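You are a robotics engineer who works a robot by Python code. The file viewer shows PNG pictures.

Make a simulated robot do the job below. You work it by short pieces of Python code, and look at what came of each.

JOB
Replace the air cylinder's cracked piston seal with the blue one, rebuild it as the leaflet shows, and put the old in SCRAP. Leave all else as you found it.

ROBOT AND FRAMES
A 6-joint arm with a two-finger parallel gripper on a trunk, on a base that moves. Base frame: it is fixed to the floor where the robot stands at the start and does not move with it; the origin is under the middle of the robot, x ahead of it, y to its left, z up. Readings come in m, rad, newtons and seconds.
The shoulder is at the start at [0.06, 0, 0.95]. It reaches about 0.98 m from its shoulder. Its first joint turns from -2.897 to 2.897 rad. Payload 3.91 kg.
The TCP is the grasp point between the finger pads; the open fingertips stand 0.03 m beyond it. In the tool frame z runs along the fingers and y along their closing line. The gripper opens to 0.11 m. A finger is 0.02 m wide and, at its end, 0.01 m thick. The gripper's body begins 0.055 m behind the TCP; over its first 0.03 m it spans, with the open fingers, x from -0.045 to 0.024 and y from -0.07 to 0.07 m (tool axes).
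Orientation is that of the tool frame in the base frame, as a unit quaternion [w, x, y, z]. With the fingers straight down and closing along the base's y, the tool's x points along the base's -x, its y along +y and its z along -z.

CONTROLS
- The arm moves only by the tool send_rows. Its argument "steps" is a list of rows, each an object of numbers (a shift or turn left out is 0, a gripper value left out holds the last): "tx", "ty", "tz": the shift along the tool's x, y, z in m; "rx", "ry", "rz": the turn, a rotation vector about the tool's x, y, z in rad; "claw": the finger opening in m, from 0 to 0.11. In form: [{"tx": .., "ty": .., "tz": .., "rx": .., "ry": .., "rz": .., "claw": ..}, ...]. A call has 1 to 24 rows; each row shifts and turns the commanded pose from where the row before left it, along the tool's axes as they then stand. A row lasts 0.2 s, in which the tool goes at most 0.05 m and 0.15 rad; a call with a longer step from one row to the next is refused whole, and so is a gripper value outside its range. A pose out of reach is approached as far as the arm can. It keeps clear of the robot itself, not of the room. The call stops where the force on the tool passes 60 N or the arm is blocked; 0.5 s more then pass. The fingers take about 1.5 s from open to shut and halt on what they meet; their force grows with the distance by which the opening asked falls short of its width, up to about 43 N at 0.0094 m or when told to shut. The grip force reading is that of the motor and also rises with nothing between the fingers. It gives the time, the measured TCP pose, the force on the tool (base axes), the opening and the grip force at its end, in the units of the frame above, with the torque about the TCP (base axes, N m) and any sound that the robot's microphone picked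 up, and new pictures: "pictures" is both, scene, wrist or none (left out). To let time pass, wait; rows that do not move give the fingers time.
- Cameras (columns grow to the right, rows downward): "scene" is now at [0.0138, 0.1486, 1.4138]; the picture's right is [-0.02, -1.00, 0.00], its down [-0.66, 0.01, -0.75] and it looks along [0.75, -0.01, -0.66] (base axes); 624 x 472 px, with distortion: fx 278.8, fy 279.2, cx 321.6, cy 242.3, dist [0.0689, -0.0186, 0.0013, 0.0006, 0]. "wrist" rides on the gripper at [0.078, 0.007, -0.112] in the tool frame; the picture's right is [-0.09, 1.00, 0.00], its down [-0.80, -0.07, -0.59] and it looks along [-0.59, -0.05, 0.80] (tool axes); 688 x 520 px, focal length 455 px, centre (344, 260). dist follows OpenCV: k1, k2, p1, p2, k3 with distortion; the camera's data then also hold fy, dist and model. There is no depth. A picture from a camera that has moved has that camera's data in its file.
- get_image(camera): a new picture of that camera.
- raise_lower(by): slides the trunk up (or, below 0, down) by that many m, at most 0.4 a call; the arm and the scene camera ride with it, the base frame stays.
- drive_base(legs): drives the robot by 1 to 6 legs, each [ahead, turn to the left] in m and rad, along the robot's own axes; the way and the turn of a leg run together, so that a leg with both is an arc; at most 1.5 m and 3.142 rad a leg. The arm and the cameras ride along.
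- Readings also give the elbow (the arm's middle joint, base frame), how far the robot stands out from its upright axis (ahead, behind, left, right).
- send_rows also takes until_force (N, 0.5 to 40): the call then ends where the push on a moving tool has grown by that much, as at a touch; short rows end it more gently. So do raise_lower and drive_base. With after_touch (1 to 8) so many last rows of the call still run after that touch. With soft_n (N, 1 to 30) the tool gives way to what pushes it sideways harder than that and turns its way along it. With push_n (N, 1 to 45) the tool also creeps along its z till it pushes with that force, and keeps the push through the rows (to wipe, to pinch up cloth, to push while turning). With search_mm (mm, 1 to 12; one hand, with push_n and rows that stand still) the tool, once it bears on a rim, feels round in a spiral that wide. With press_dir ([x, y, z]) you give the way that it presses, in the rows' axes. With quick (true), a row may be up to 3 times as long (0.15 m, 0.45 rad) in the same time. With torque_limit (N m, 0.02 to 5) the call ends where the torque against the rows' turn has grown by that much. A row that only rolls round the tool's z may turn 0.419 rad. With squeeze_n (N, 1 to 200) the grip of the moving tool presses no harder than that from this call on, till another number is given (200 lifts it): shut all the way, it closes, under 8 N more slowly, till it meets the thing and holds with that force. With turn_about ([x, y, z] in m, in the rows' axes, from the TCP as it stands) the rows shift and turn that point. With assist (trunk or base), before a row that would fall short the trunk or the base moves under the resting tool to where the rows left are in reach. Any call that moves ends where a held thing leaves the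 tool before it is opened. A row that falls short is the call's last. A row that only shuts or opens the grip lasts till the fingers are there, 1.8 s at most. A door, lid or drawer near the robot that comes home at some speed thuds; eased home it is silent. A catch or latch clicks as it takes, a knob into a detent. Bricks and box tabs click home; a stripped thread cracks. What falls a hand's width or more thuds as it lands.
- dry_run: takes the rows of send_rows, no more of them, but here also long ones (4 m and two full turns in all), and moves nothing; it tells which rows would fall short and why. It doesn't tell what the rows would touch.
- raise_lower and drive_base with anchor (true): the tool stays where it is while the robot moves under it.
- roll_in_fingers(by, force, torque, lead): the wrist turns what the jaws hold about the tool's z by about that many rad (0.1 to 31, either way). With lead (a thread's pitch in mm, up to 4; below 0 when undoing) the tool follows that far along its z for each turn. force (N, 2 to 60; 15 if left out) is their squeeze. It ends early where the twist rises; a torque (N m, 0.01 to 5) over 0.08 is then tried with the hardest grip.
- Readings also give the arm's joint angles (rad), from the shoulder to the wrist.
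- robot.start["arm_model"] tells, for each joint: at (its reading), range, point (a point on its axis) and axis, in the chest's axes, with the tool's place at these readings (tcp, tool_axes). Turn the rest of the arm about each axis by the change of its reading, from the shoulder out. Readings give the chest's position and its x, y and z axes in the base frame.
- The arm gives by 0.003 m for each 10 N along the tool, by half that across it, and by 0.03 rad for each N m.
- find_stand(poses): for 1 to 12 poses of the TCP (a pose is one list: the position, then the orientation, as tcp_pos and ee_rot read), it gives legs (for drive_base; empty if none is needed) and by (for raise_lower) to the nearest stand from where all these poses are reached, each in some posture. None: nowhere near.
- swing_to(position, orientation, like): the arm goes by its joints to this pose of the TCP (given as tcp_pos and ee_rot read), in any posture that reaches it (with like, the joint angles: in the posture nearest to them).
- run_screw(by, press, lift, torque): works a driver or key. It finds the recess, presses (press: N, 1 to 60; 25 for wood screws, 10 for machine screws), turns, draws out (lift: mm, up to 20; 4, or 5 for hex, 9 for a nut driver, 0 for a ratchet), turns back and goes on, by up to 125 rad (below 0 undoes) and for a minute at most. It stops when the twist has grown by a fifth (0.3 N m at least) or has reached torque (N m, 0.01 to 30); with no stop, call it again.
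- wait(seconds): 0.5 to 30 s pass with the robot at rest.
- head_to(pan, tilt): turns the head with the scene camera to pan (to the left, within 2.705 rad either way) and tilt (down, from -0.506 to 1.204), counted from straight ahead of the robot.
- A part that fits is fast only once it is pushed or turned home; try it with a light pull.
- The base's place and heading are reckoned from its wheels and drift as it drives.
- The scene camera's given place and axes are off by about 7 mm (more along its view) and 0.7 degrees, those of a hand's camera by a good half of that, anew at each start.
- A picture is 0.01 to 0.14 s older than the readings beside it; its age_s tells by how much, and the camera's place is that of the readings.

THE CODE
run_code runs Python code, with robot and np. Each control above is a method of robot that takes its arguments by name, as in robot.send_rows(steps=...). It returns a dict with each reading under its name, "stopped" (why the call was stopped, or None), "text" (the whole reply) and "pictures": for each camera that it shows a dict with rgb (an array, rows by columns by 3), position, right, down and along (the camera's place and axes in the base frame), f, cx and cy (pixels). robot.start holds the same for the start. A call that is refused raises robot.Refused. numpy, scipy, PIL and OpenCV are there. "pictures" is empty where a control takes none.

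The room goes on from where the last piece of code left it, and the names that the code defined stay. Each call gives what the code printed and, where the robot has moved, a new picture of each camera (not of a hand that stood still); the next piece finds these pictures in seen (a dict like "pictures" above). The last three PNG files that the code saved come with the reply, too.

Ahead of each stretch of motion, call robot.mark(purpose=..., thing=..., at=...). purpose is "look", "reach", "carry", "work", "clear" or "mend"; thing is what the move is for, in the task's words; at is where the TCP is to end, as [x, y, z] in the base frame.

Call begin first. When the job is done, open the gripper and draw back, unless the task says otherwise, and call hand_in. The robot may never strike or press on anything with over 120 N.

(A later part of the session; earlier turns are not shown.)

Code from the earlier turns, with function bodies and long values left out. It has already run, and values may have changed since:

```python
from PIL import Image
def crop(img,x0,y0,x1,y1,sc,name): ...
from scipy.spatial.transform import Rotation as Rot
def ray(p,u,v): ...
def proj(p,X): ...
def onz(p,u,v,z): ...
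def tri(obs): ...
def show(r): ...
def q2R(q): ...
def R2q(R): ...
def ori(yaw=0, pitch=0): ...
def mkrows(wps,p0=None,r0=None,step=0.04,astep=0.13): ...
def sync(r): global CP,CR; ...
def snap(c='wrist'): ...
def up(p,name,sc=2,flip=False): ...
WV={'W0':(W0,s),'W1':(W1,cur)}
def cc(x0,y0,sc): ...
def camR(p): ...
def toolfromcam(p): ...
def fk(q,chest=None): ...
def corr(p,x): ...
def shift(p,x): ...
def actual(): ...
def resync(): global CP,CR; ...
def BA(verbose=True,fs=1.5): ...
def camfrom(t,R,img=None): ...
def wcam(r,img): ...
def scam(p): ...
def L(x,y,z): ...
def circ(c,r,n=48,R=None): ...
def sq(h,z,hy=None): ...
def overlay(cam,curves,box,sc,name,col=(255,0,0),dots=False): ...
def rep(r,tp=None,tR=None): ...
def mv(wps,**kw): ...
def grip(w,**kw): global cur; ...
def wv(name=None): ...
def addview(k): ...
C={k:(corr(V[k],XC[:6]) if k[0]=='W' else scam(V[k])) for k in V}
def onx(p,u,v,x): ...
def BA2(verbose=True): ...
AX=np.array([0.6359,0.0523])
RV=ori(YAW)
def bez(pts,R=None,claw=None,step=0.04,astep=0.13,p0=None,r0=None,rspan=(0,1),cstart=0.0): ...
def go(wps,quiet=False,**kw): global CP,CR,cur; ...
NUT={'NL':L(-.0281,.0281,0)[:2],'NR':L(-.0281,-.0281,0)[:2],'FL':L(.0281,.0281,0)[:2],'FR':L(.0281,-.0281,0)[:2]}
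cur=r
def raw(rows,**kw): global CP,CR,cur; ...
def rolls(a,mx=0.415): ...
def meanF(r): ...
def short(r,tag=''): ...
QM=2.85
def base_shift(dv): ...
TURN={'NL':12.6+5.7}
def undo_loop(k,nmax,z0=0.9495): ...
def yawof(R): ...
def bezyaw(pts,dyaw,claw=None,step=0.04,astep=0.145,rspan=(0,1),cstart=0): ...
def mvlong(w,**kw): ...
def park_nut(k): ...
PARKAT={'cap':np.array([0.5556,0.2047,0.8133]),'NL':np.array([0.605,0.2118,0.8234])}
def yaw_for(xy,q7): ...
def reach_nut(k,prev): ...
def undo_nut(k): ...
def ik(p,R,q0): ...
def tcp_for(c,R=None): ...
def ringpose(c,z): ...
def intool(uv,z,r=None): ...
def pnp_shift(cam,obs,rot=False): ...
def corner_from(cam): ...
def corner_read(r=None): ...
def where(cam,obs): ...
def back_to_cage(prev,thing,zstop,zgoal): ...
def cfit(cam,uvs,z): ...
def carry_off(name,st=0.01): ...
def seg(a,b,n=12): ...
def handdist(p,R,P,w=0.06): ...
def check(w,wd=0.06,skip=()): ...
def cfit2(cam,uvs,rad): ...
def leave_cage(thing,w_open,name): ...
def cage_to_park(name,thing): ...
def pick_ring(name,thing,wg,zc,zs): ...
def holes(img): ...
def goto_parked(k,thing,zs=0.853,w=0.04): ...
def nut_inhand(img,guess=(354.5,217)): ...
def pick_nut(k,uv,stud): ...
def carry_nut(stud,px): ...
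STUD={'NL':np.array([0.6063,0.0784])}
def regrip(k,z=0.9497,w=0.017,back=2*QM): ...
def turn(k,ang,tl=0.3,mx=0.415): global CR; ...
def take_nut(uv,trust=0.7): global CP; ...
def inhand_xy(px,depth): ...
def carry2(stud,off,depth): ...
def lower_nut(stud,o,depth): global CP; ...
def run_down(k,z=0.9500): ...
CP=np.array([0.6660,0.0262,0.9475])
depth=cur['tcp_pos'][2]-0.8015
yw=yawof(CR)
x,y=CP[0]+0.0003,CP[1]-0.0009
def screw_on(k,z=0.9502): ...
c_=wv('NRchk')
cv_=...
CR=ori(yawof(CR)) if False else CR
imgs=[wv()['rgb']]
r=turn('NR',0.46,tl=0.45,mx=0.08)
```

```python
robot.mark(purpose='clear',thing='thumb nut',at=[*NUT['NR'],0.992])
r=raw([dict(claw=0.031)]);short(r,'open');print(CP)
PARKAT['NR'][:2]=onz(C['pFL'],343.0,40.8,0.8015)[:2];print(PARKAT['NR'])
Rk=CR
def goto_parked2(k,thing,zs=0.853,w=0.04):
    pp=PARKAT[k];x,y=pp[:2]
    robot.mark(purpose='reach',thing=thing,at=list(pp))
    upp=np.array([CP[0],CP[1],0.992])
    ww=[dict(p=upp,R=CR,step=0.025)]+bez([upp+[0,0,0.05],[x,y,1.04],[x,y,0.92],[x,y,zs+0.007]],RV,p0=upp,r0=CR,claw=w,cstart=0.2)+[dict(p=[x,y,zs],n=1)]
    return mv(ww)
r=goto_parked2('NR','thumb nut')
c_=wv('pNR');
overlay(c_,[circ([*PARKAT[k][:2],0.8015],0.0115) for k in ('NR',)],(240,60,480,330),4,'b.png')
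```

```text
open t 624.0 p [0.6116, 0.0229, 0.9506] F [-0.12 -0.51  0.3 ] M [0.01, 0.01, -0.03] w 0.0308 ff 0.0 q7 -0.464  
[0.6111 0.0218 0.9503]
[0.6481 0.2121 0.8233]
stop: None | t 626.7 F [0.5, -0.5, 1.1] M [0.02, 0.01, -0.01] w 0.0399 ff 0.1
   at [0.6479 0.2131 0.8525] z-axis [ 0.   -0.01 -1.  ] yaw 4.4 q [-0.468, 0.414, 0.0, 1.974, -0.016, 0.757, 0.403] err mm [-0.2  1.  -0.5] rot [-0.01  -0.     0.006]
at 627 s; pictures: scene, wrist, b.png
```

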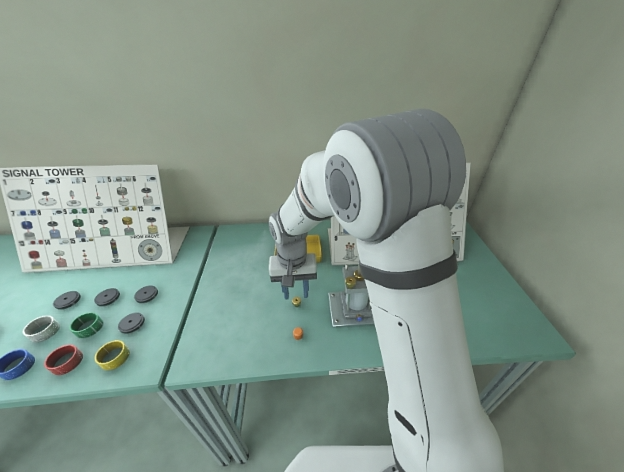

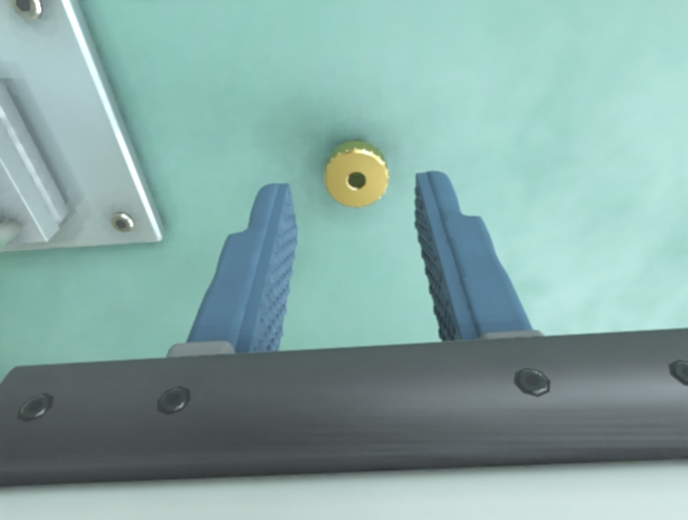

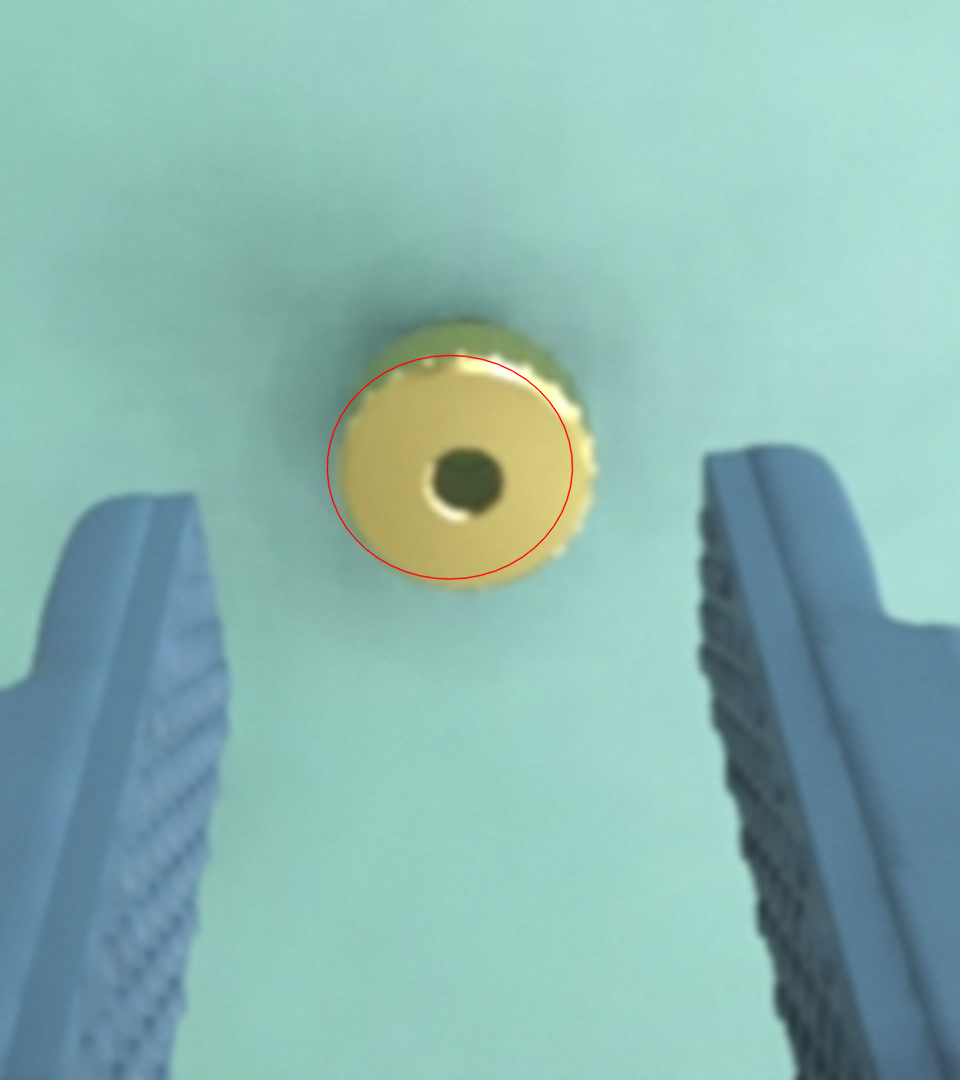

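```python
CR=Rot.from_rotvec([-0.005,0,0.003])*CR
px=take_nut((356.3,180.0),trust=0.3)
depth=cur['tcp_pos'][2]-0.8015
o=inhand_xy(px,depth)-inhand_xy((354.8,217),0.0213);print(depth,o)
assert 0.021<cur['width']<0.0245 and abs(o[0])<0.003
r=carry2('FL',o,depth)
c_=wv('cFL')
cv_=[circ([*NUT[k],0.905],0.0033) for k in ('FL',)]+[circ([*AX,0.917],0.014)]+[circ([*NUT[k],0.9275],0.0115) for k in ('NL','FR','NR')]+[circ([*NUT['FL'],0.922],0.003)]
overlay(c_,cv_,(220,40,620,340),3,'b.png')
```

```text
nut at [0.649  0.2136 0.8015]
stop: None | t 627.9 F [-0.2, 0.2, -0.4] M [0.02, -0.01, 0.02] w 0.0335 ff 0.0
   at [0.6472 0.2129 0.8207] z-axis [ 0.002 -0.002 -1.   ] yaw 3.8 q [-0.463, 0.466, 0.0, 1.995, -0.003, 0.679, 0.4] err mm [-1.8 -0.7 -2.1] rot [-0.002 -0.002 -0.004]
stop: None | t 628.7 F [-0.2, -0.1, 0.3] M [0.02, -0.02, -0.03] w 0.0231 ff 27.0
   at [0.6474 0.213  0.821 ] z-axis [ 0.002 -0.002 -1.   ] yaw 3.8 q [-0.463, 0.466, 0.0, 1.993, -0.003, 0.681, 0.4] err mm [-1.6 -0.6 -1.8] rot [-0.002 -0.002 -0.004]
   > mean force: [-0.51, 0.15, 0.11]
in hand px [355.3029 221.4526]
0.019499999999999962 [-0.0006  0.0001 -0.0018]
stop: None | t 633.7 F [-0.4, -1.0, -0.6] M [-0.03, -0.04, -0.02] w 0.0231 ff 26.8
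   at [0.661  0.0815 0.9719] z-axis [ 0.  0. -1.] yaw 173.9 q [-0.182, 0.188, 0.0, 1.929, -0.002, 1.025, -2.854] err mm [-1.5 -0.7  0.4] rot [-0.    -0.     0.002]
at 634 s; pictures: scene, wrist, b.png
```

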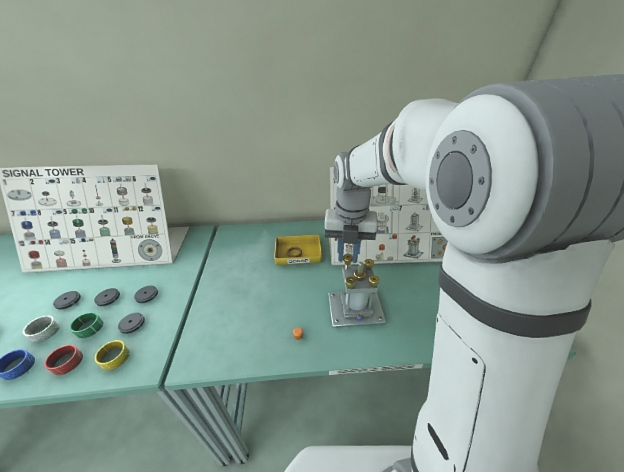

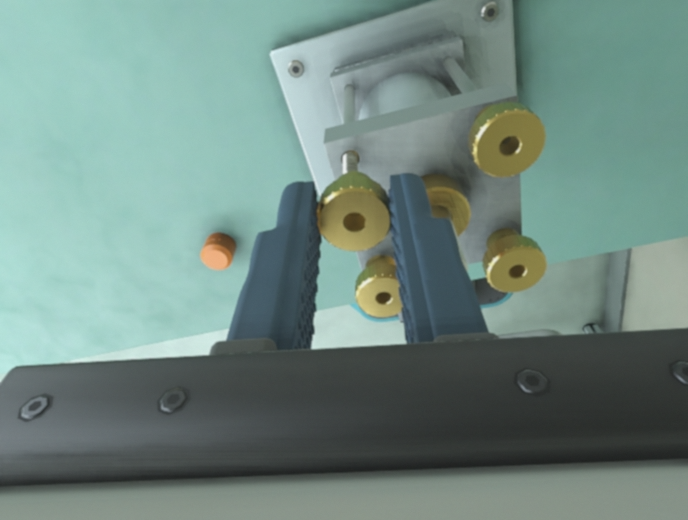

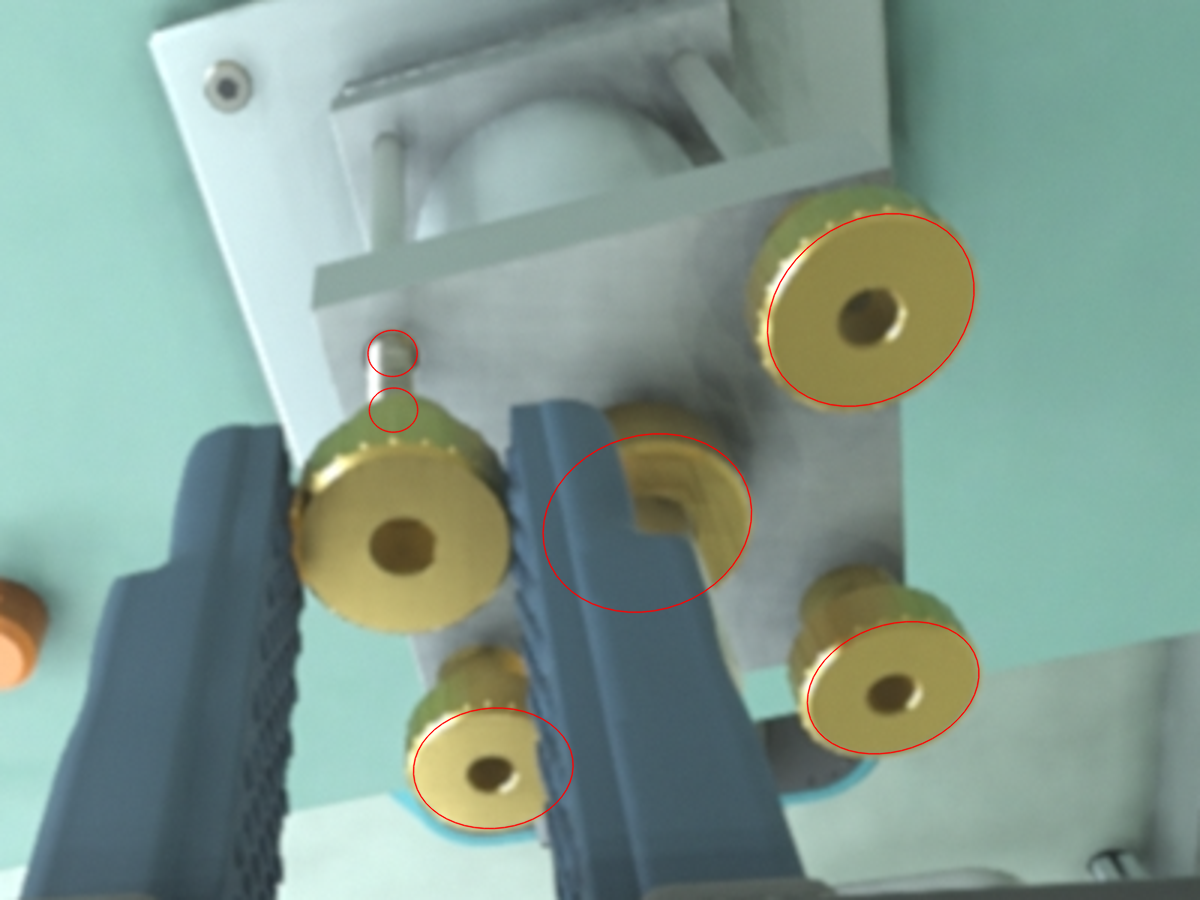

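```python
tgt=CP[:2].copy();CP=CP+np.array([-0.0012,-0.0006,0])
r=mv([dict(p=[*tgt,0.9475+depth],n=2),dict(p=[*tgt,0.9293+depth],step=0.0025)],until_force=5)
print('nut top at',r['tcp_pos'][2]-depth,CP)
c_=wv();crop(c_['rgb'],240,100,480,300,4,'b.png')
```

```text
stop: stopped in row 10: the force on the tool changed by as much as was asked; the commanded pose now lies on the row's line, as far along as the tool got | t 636.3 F [-0.2, -0.1, 0.8] M [-0.02, 0.02, 0.02] w 0.0231 ff 26.5
   at [0.6638 0.0815 0.9525] z-axis [ 0.  0. -1.] yaw 173.9 q [-0.183, 0.213, 0.0, 1.953, -0.002, 0.976, -2.85] err mm [ 1.3 -0.7  3.7] rot [-0.    -0.     0.002]
nut top at 0.933 [0.6625 0.0822 0.9525]
at 636 s; pictures: scene, wrist, b.png
```

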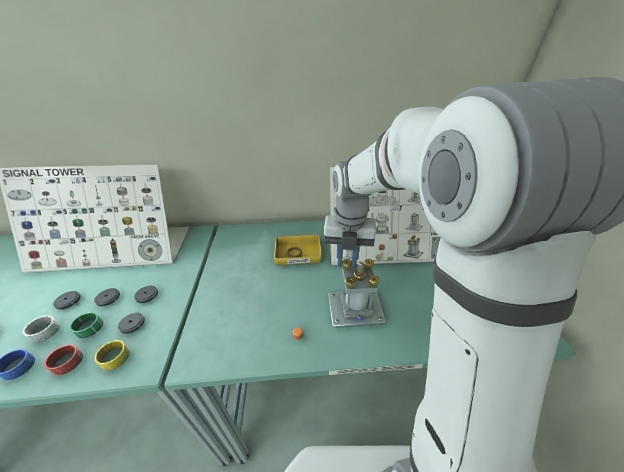

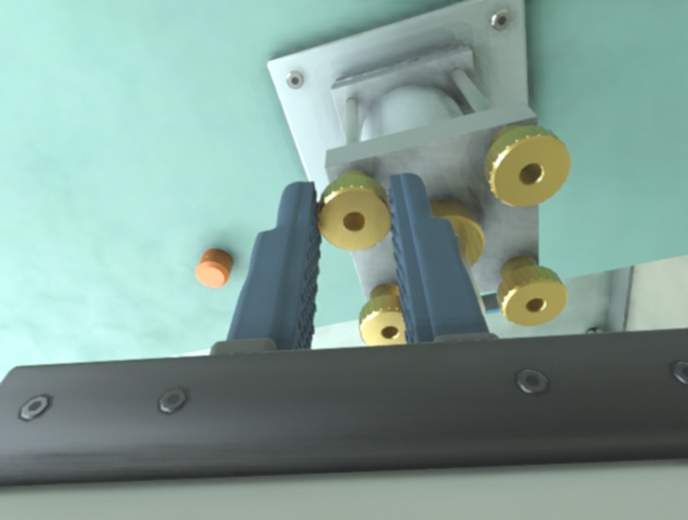

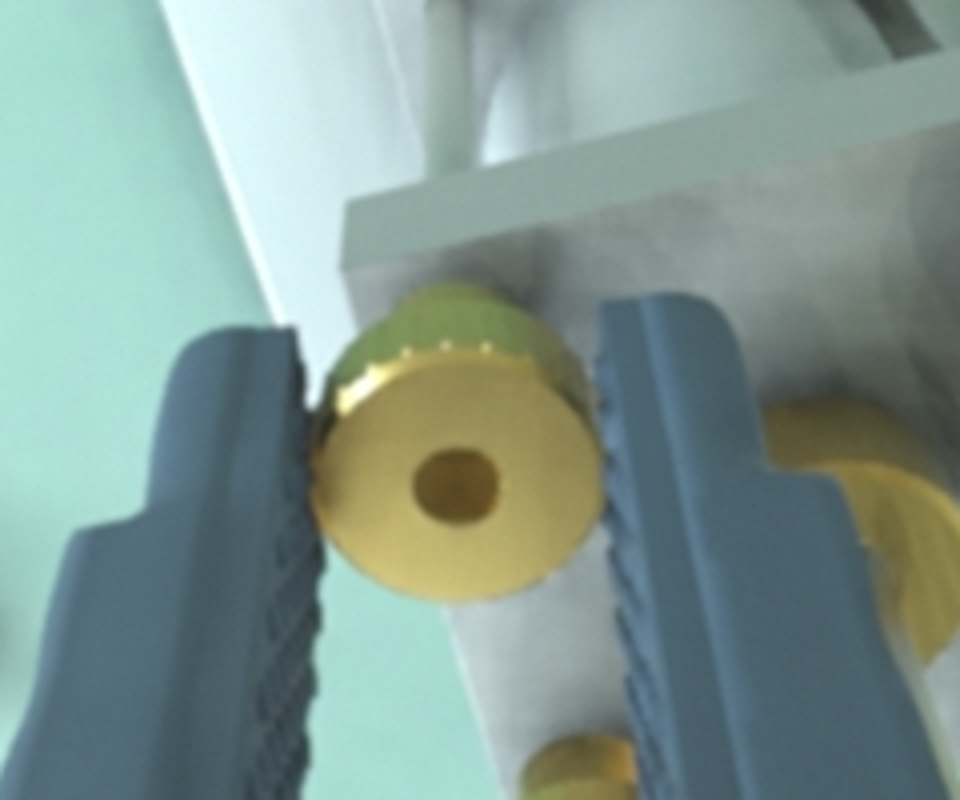

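```python
STUD['FL']=np.array([0.6620,0.0821])
def screw_on(k,z=0.9502,first=0.0022):
    robot.mark(purpose='work',thing='thumb nut',at=[*NUT[k],0.9495])
    TURN[k]=0;z0=cur['tcp_pos'][2]
    r=raw([base_shift([0,0,-first])])
    r=turn(k,2*QM)
    print('sank',z0-r['tcp_pos'][2])
    if r['stopped']: return r
    for i in range(4):
        STUD[k]=STUD[k]+np.clip(np.array(cur['ft_force'][:2])*0.00015*0.4,-0.0004,0.0004)*(i>0)
        r=regrip(k,z=z,w=0.017 if i<2 else 0.012)
        if r['stopped']: break
        r=turn(k,2*QM,tl=0.3 if i<2 else 0.2,mx=0.415 if i<3 else 0.25)
        if r['stopped'] or r['moment'][2]>0.13: break
    return r
r=screw_on('FL')
c_=wv('FLchk')
cv_=[circ([*AX,0.917],0.014)]+[circ([*NUT[k],0.9275],rr) for k in NUT for rr in (0.003,0.0115)]
overlay(c_,cv_,(150,0,560,350),3,'b.png')
```

```text
turn 0.91 t 639.8 p [0.662, 0.0817, 0.9505] F [ 0.6 -1.9  2.6] M [0.0, 0.05, 0.01] w 0.0231 ff 27.7 q7 2.859  
sank 0.0020000000000000018
grip t 644.1 p [0.6632, 0.0806, 0.9487] F [ 0.  -1.4  0.4] M [-0.04, -0.01, 0.0] w 0.023 ff 26.5 q7 -2.847  
turn 1.82 t 647.4 p [0.6621, 0.0818, 0.9472] F [-0.9 -2.4  0. ] M [-0.02, 0.05, 0.02] w 0.0229 ff 25.7 q7 2.854  
grip t 651.7 p [0.661, 0.0814, 0.9486] F [-0.5  0.3  0.4] M [0.0, -0.01, 0.01] w 0.0229 ff 25.7 q7 -2.85  
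turn 2.72 t 655.4 p [0.6629, 0.0816, 0.9476] F [-1.4 -0.4 -0.1] M [-0.02, 0.01, -0.04] w 0.0228 ff 25.9 q7 2.852  
grip t 660.0 p [0.6622, 0.0809, 0.9493] F [-0.9  4.   0.7] M [0.05, -0.01, 0.0] w 0.0223 ff 42.8 q7 -2.848  
turn 3.63 t 663.3 p [0.6632, 0.083, 0.9489] F [-0.6  0.2 -0.5] M [0.0, 0.0, 0.04] w 0.0223 ff 43.2 q7 2.847  
grip t 668.0 p [0.663, 0.0831, 0.9494] F [-0.3 -0.9  0.4] M [-0.01, 0.02, 0.04] w 0.0223 ff 43.2 q7 -2.85  
turn 3.93 t 670.2 p [0.663, 0.0827, 0.9491] F [-1.2 -1.1  0. ] M [-0.03, 0.03, -0.03] w 0.0226 ff 42.5 q7 -0.991 stopped in row 9: the torque grew by the amount asked; the commanded pose is now the measured one
at 670 s; pictures: scene, wrist, b.png
```

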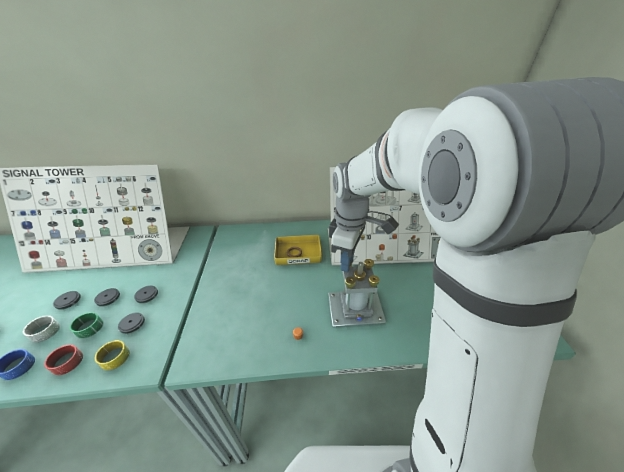

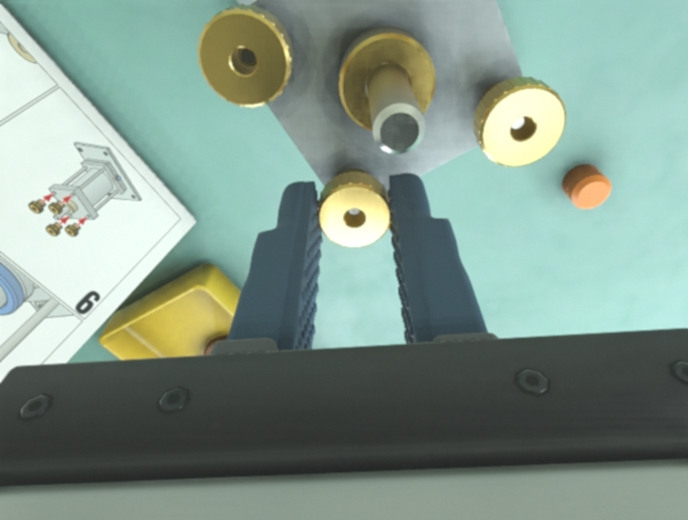

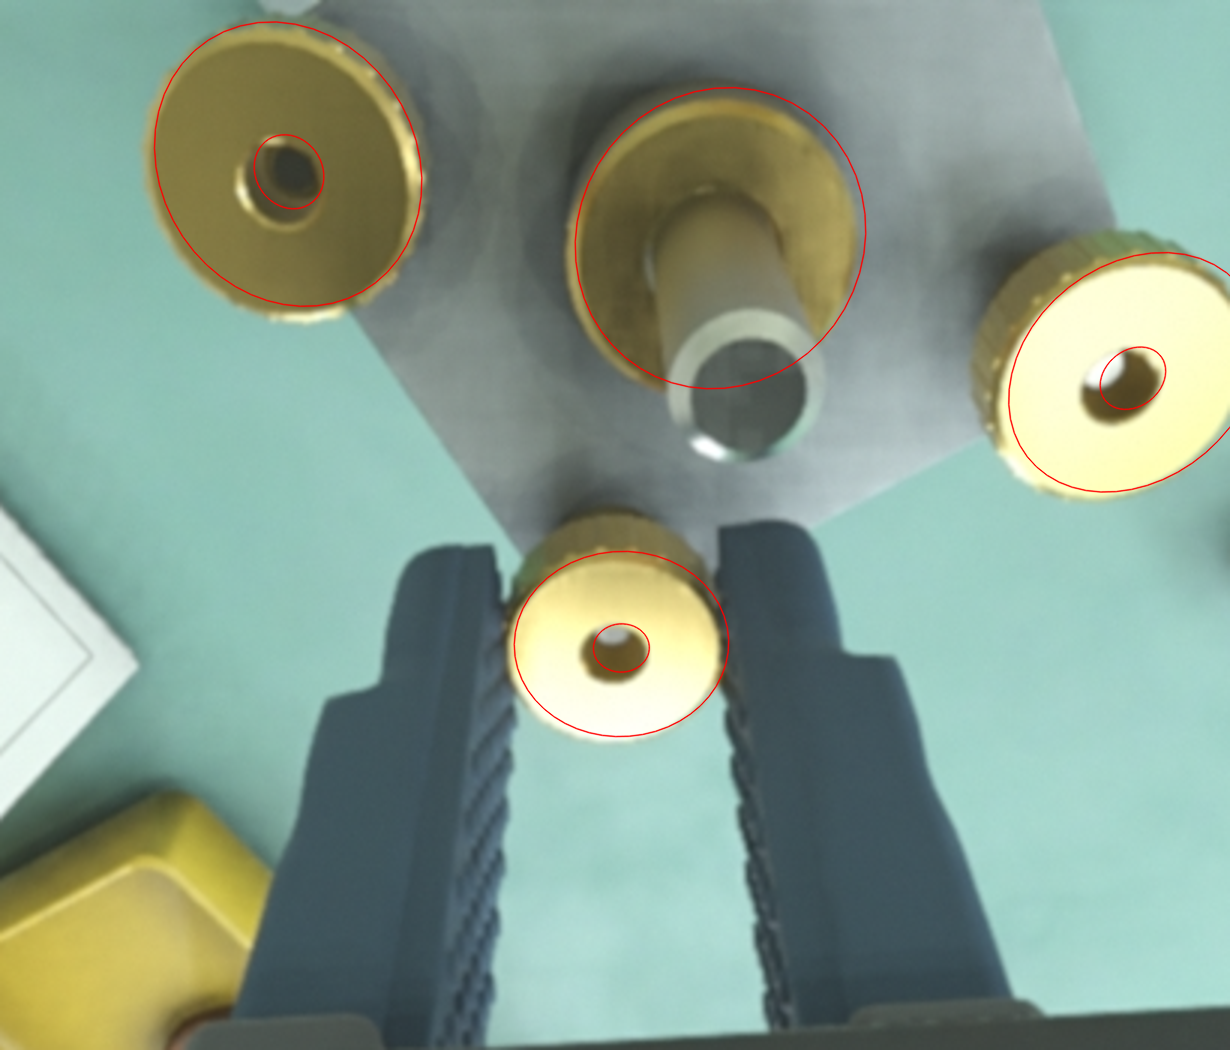

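```python
sync(r)
r=turn('FL',0.46,tl=0.45,mx=0.08)
assert r['moment'][2]>0.12
robot.mark(purpose='clear',thing='thumb nut',at=[*NUT['FL'],0.992])
r=raw([dict(claw=0.031)]);short(r,'open')
r=goto_parked2('cap','orange cap',zs=0.848,w=0.042)
c_=wv('pcap');
overlay(c_,[circ([*PARKAT['cap'][:2],z],0.012) for z in (0.779,0.798)],(240,60,480,330),4,'b.png')
```

```text
turn 4.00 t 672.6 p [0.6633, 0.0833, 0.9491] F [-0.1  0.   0.7] M [0.03, 0.02, 0.36] w 0.0225 ff 43.5 q7 -0.546  
open t 673.1 p [0.6634, 0.0833, 0.9488] F [0.02 0.08 0.29] M [-0.03, -0.01, 0.01] w 0.0306 ff 0.1 q7 -0.538  
stop: None | t 675.8 F [-0.2, 0.3, 0.0] M [-0.03, 0.02, -0.03] w 0.0417 ff 0.0
   at [0.5555 0.203  0.8498] z-axis [ 0.002  0.002 -1.   ] yaw 4.2 q [-0.543, 0.251, 0.0, 2.243, 0.002, 0.646, 0.468] err mm [-0.1 -1.7  1.8] rot [ 0.002 -0.002  0.004]
at 676 s; pictures: scene, wrist, b.png
```

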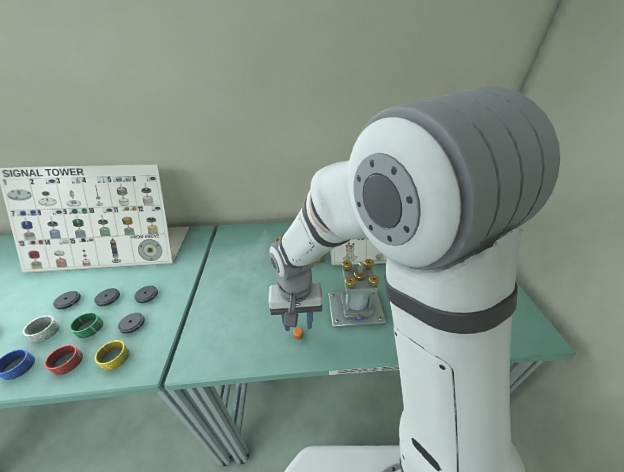

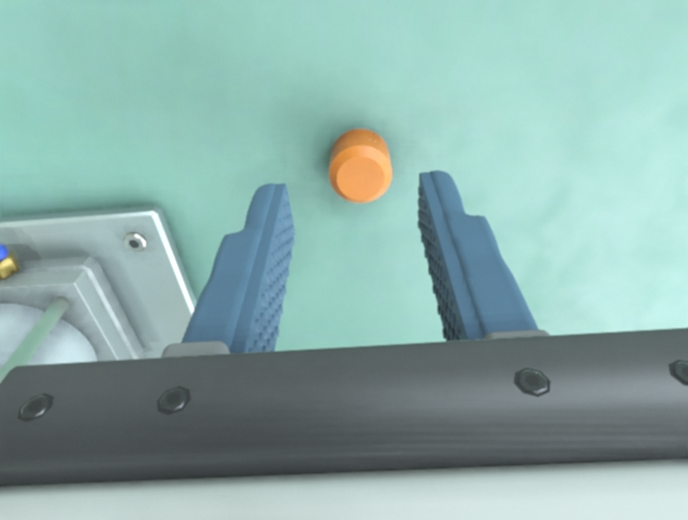

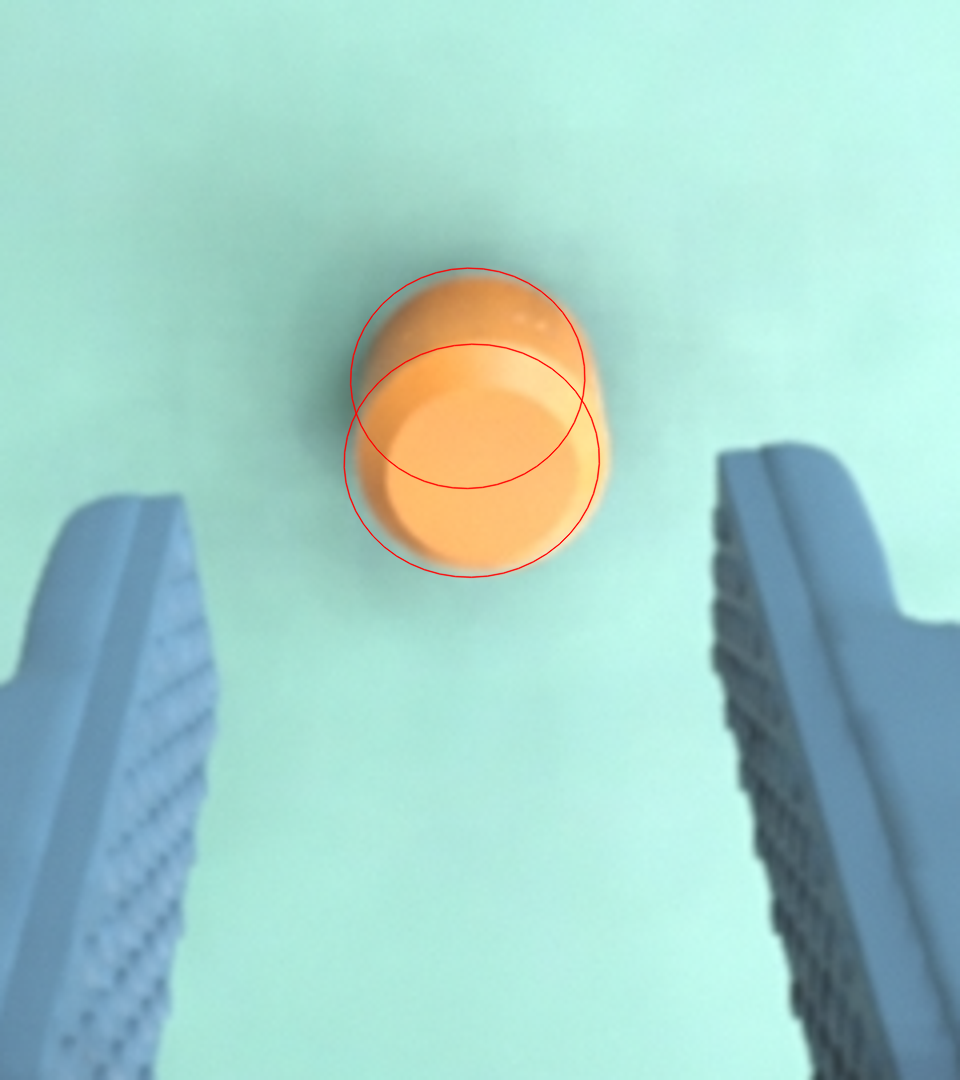

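```python
for z in (0.799,0.801,0.803): print(z,onz(c_,360.8,179.0,z))
CP=CP+0.3*(np.array(cur['tcp_pos'])-CP)
P=np.array([0.5563,0.2059])
r=mv([dict(p=[*P,0.826],R=RV,step=0.012,claw=0.036),dict(p=[*P,0.8140],step=0.005)])
r=grip(0.016)
c_=wv('gcap');crop(c_['rgb'],290,150,420,290,6,'b.png')
```

```text
0.799 [0.5562 0.2058 0.799 ]
0.801 [0.5552 0.2057 0.801 ]
0.803 [0.5542 0.2056 0.803 ]
stop: None | t 677.1 F [0.6, 0.5, 0.5] M [-0.02, -0.02, -0.01] w 0.0358 ff 0.0
   at [0.5551 0.2038 0.8132] z-axis [-0.     0.002 -1.   ] yaw 4.4 q [-0.548, 0.332, 0.0, 2.264, 0.002, 0.543, 0.473] err mm [-1.2 -2.1 -0.8] rot [0.002 0.    0.006]
stop: None | t 677.8 F [0.1, -0.3, -0.1] M [-0.01, -0.02, 0.01] w 0.023 ff 31.3
   at [0.5551 0.2038 0.813 ] z-axis [-0.     0.002 -1.   ] yaw 4.4 q [-0.548, 0.333, 0.0, 2.264, 0.002, 0.543, 0.473] err mm [-1.2 -2.1 -1. ] rot [0.002 0.    0.006]
   > mean force: [0.06, -0.39, 0.1]
at 678 s; pictures: scene, wrist, b.png
```

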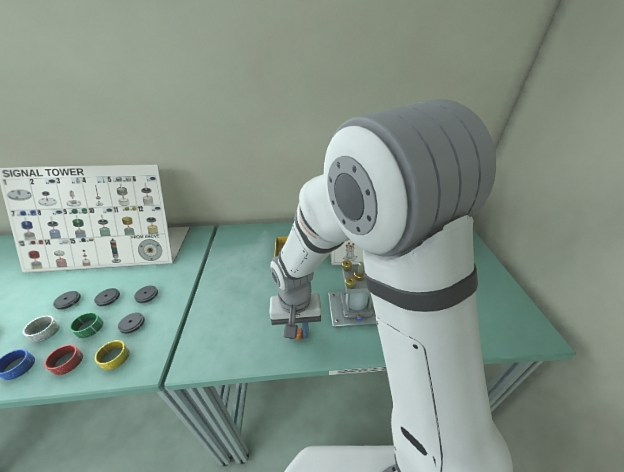

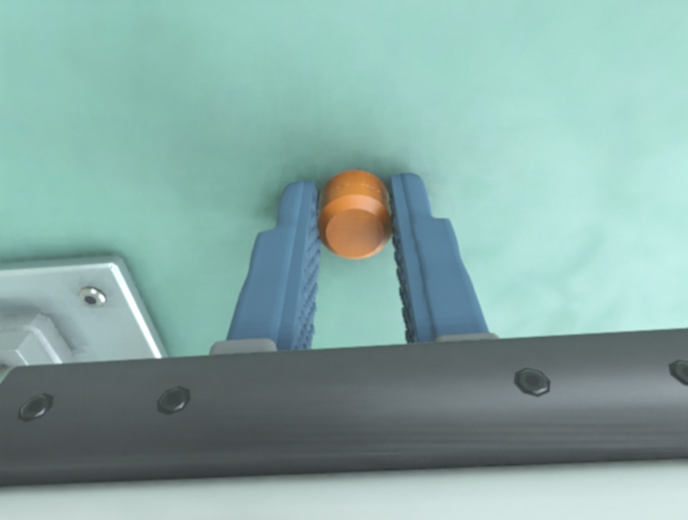

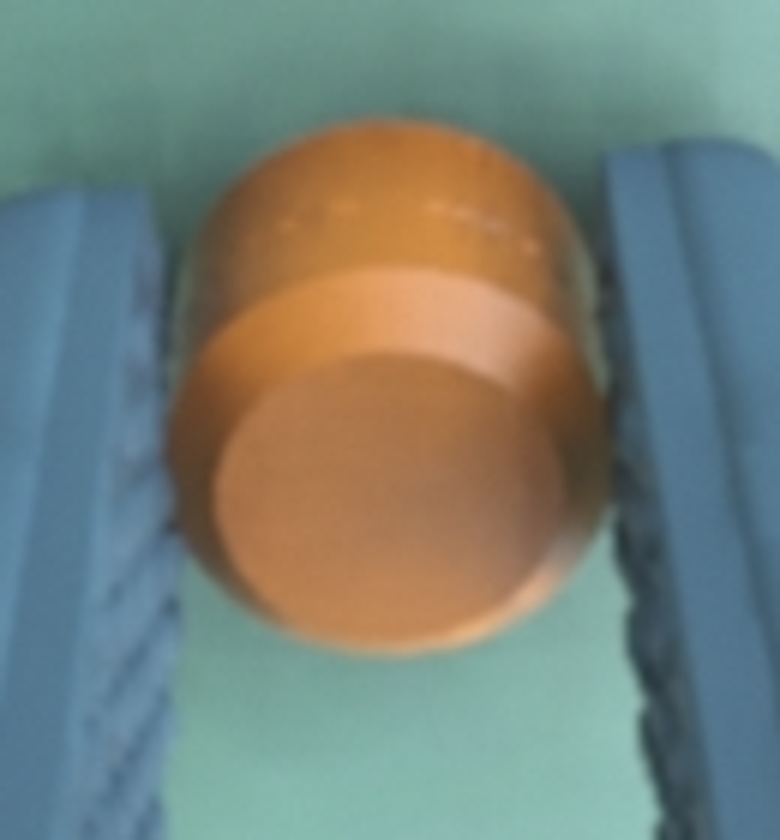

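```python
Pe=onz(c_,355,169.8,0.779);Rm=q2R(cur['ee_rot']);T_=np.array(cur['tcp_pos'])
print('bottom edge in tool',Rm.inv().apply(Pe-T_),'-> centre x',Rm.inv().apply(Pe-T_)[0]-0.012)
for z in (0.798,0.799,0.800,0.801,0.802): print(z,Rm.inv().apply(onz(c_,355,233.3,z)-T_))
# rod top seen in FLchk
ck=C['FLchk']
obs=[([*NUT['FR'],0.9275],(150+284/3,181/3)),([*NUT['NL'],0.9275],(150+1122/3,387/3)),([*NUT['FL'],0.9275],(150+614/3,655/3)),([*AX,0.917],(150+712/3,243/3))]
q,x=pnp_shift(ck,[(np.array(a_),np.array(b_)) for a_,b_ in obs])
for z in (0.950,0.952,0.954,0.956): print(z,onz(q,150+749/3,393/3,z))
# original cap pictures
print([(k,WV[k][1]['tcp_pos'],WV[k][1]['width']) for k in list(WV)[:14]])
```

```text
bottom edge in tool [0.0111 0.0011 0.034 ] -> centre x -0.0009457823877876415
0.798 [-0.0015 -0.0001  0.015 ]
0.799 [-0.0009 -0.0001  0.014 ]
0.8 [-0.0002 -0.0001  0.013 ]
0.801 [ 0.0004 -0.      0.012 ]
0.802 [ 0.0011 -0.      0.011 ]
shift mm [-0.9 -0.2  0.1  0.6 -0.2  0.5] res [-0.6 -1.   0.5 -1.1  0.2 -1.1  0.1  3.2]
0.95 [0.6361 0.0541 0.95  ]
0.952 [0.636  0.0533 0.952 ]
0.954 [0.6358 0.0525 0.954 ]
0.956 [0.6357 0.0517 0.956 ]
[('W0', [0.424, -0.148, 1.0676], 0.11), ('W1', [0.5854, -0.1458, 1.0677], 0.11), ('W2', [0.6539, -0.0893, 1.0607], 0.11), ('W3', [0.6241, 0.0159, 1.0511], 0.11), ('W4', [0.6344, 0.0513, 1.0042], 0.0501), ('W5', [0.6361, 0.0527, 0.9775], 0.0234), ('W6', [0.6363, 0.0524, 1.0059], 0.0234), ('W7', [0.6355, 0.053, 1.0457], 0.0234), ('W8', [0.5559, 0.2047, 0.8133], 0.0234), ('W9', [0.6082, 0.076, 0.9712], 0.0403), ('W10', [0.6059, 0.0772, 0.9492], 0.0343), ('W11', [0.605, 0.0795, 0.9494], 0.056), ('W12', [0.6062, 0.0781, 0.9551], 0.0228), ('W13', [0.6051, 0.2122, 0.8234], 0.0228)]
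at 678 s; pictures: none, as the robot has not moved
```

```python
ims=[C['W5']['rgb'],C['W8']['rgb'],C['gcap']['rgb']]
out=np.hstack([np.array(Image.fromarray(im[150:280,305:405]).resize((500,650),Image.BICUBIC)) for im in ims])
for yy in range(0,650,50): out[yy,::4]=(255,0,0)
Image.fromarray(out).save('b.png')
Image.fromarray(C['W4']['rgb']).save('a.png')
```

```text
at 678 s; pictures: b.png, a.png
```

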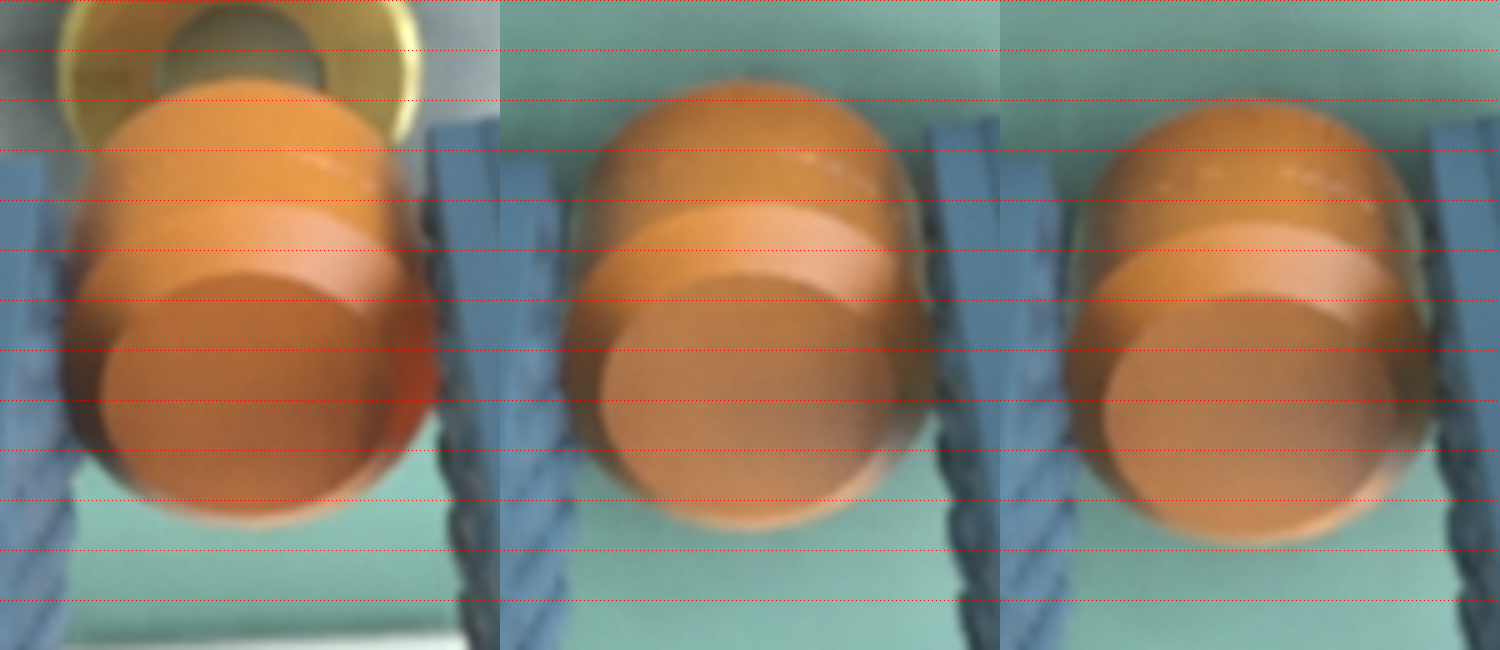

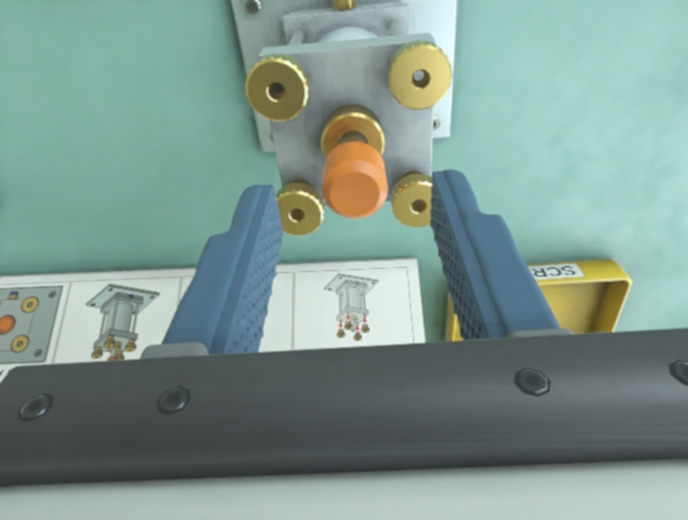

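```python
CP=CP+0.6*(np.array(cur['tcp_pos'])-CP)
tx,ty=0.6347,0.0525;x,y=CP[:2]
robot.mark(purpose='carry',thing='orange cap',at=[tx,ty,0.9775])
w=bez([[x,y,1.0],[x,y,1.08],[tx,ty,1.09],[tx,ty,1.004]],RV)+[dict(p=[tx,ty,0.996],n=2)]
r=mvlong(w)
c_=wv('ccap')
cv_=[circ([*AX,0.917],0.014),circ([*AX,0.917],0.007)]+[circ([*NUT[k],0.9275],rr) for k in NUT for rr in (0.003,0.0115)]
overlay(c_,cv_,(220,30,490,290),4,'b.png')
```

```text
stop: None | t 680.7 F [0.4, -0.6, -0.8] M [0.01, -0.02, 0.02] w 0.023 ff 31.7
   at [0.636  0.0537 0.9945] z-axis [ 0.002  0.002 -1.   ] yaw 4.4 q [-0.129, 0.093, 0.0, 1.979, 0.002, 1.07, 0.052] err mm [ 1.3  1.2 -1.5] rot [ 0.002 -0.002  0.006]
at 681 s; pictures: scene, wrist, b.png
```

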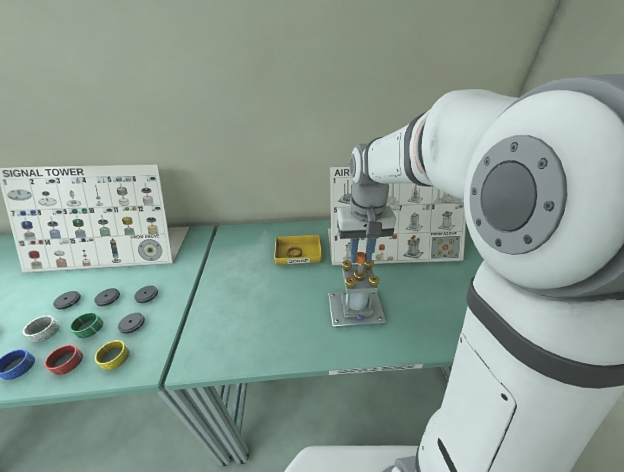

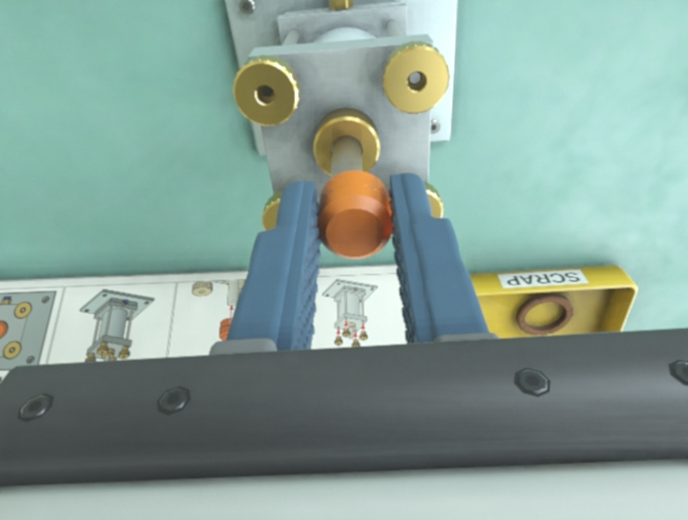

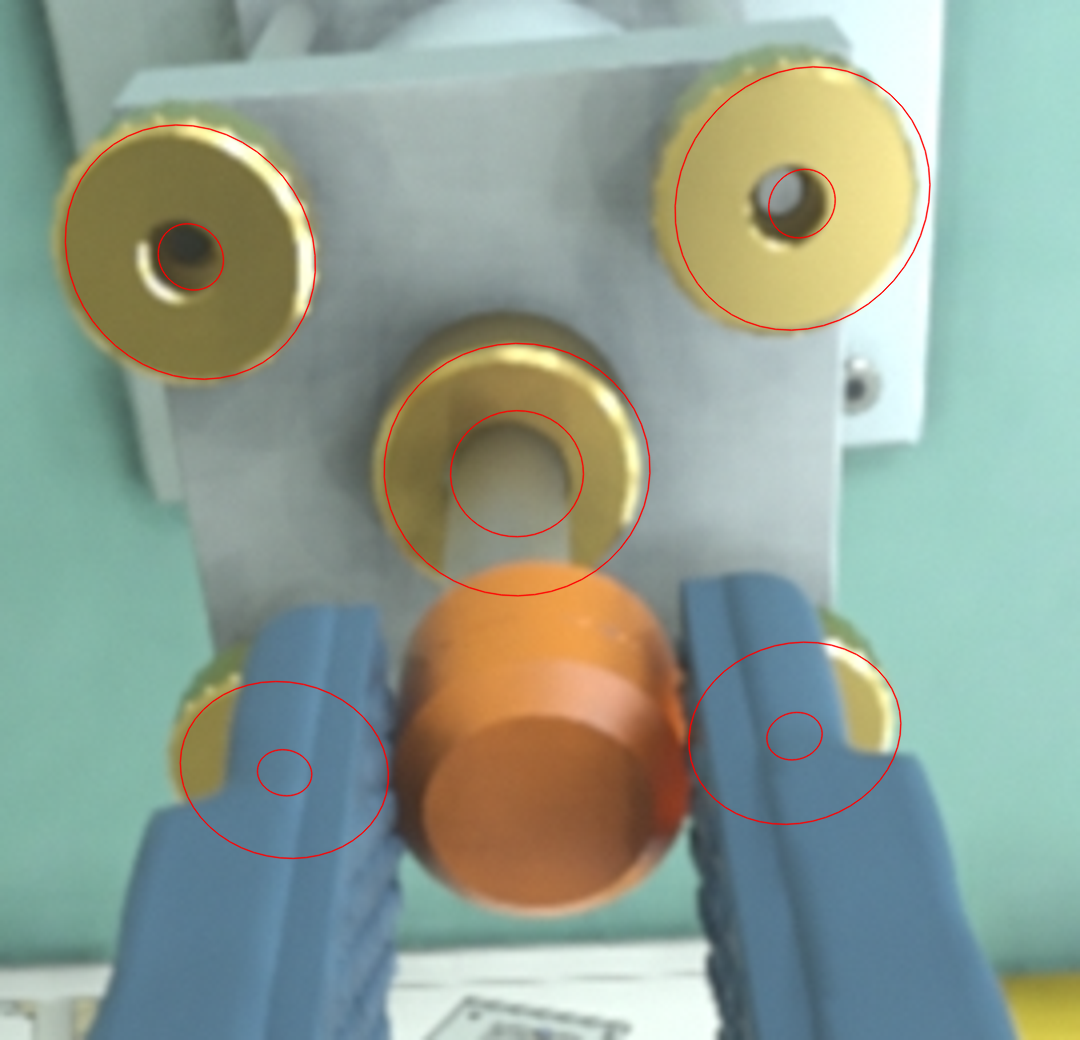

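```python
CP=CP+np.array([0.0012,0.0018,-0.001])
r=mv([dict(p=[tx,ty,0.9905],n=3)])
c_=wv('ccap2')
overlay(c_,cv_,(220,30,490,290),4,'b.png')
```

```text
stop: None | t 681.5 F [-0.5, 0.6, 0.9] M [-0.03, -0.03, 0.0] w 0.023 ff 31.7
   at [0.6336 0.0521 0.9915] z-axis [-0.     0.002 -1.   ] yaw 4.2 q [-0.12, 0.094, 0.0, 1.988, 0.002, 1.058, 0.045] err mm [-1.1 -0.4  1. ] rot [0.002 0.    0.004]
at 682 s; pictures: scene, wrist, b.png
```

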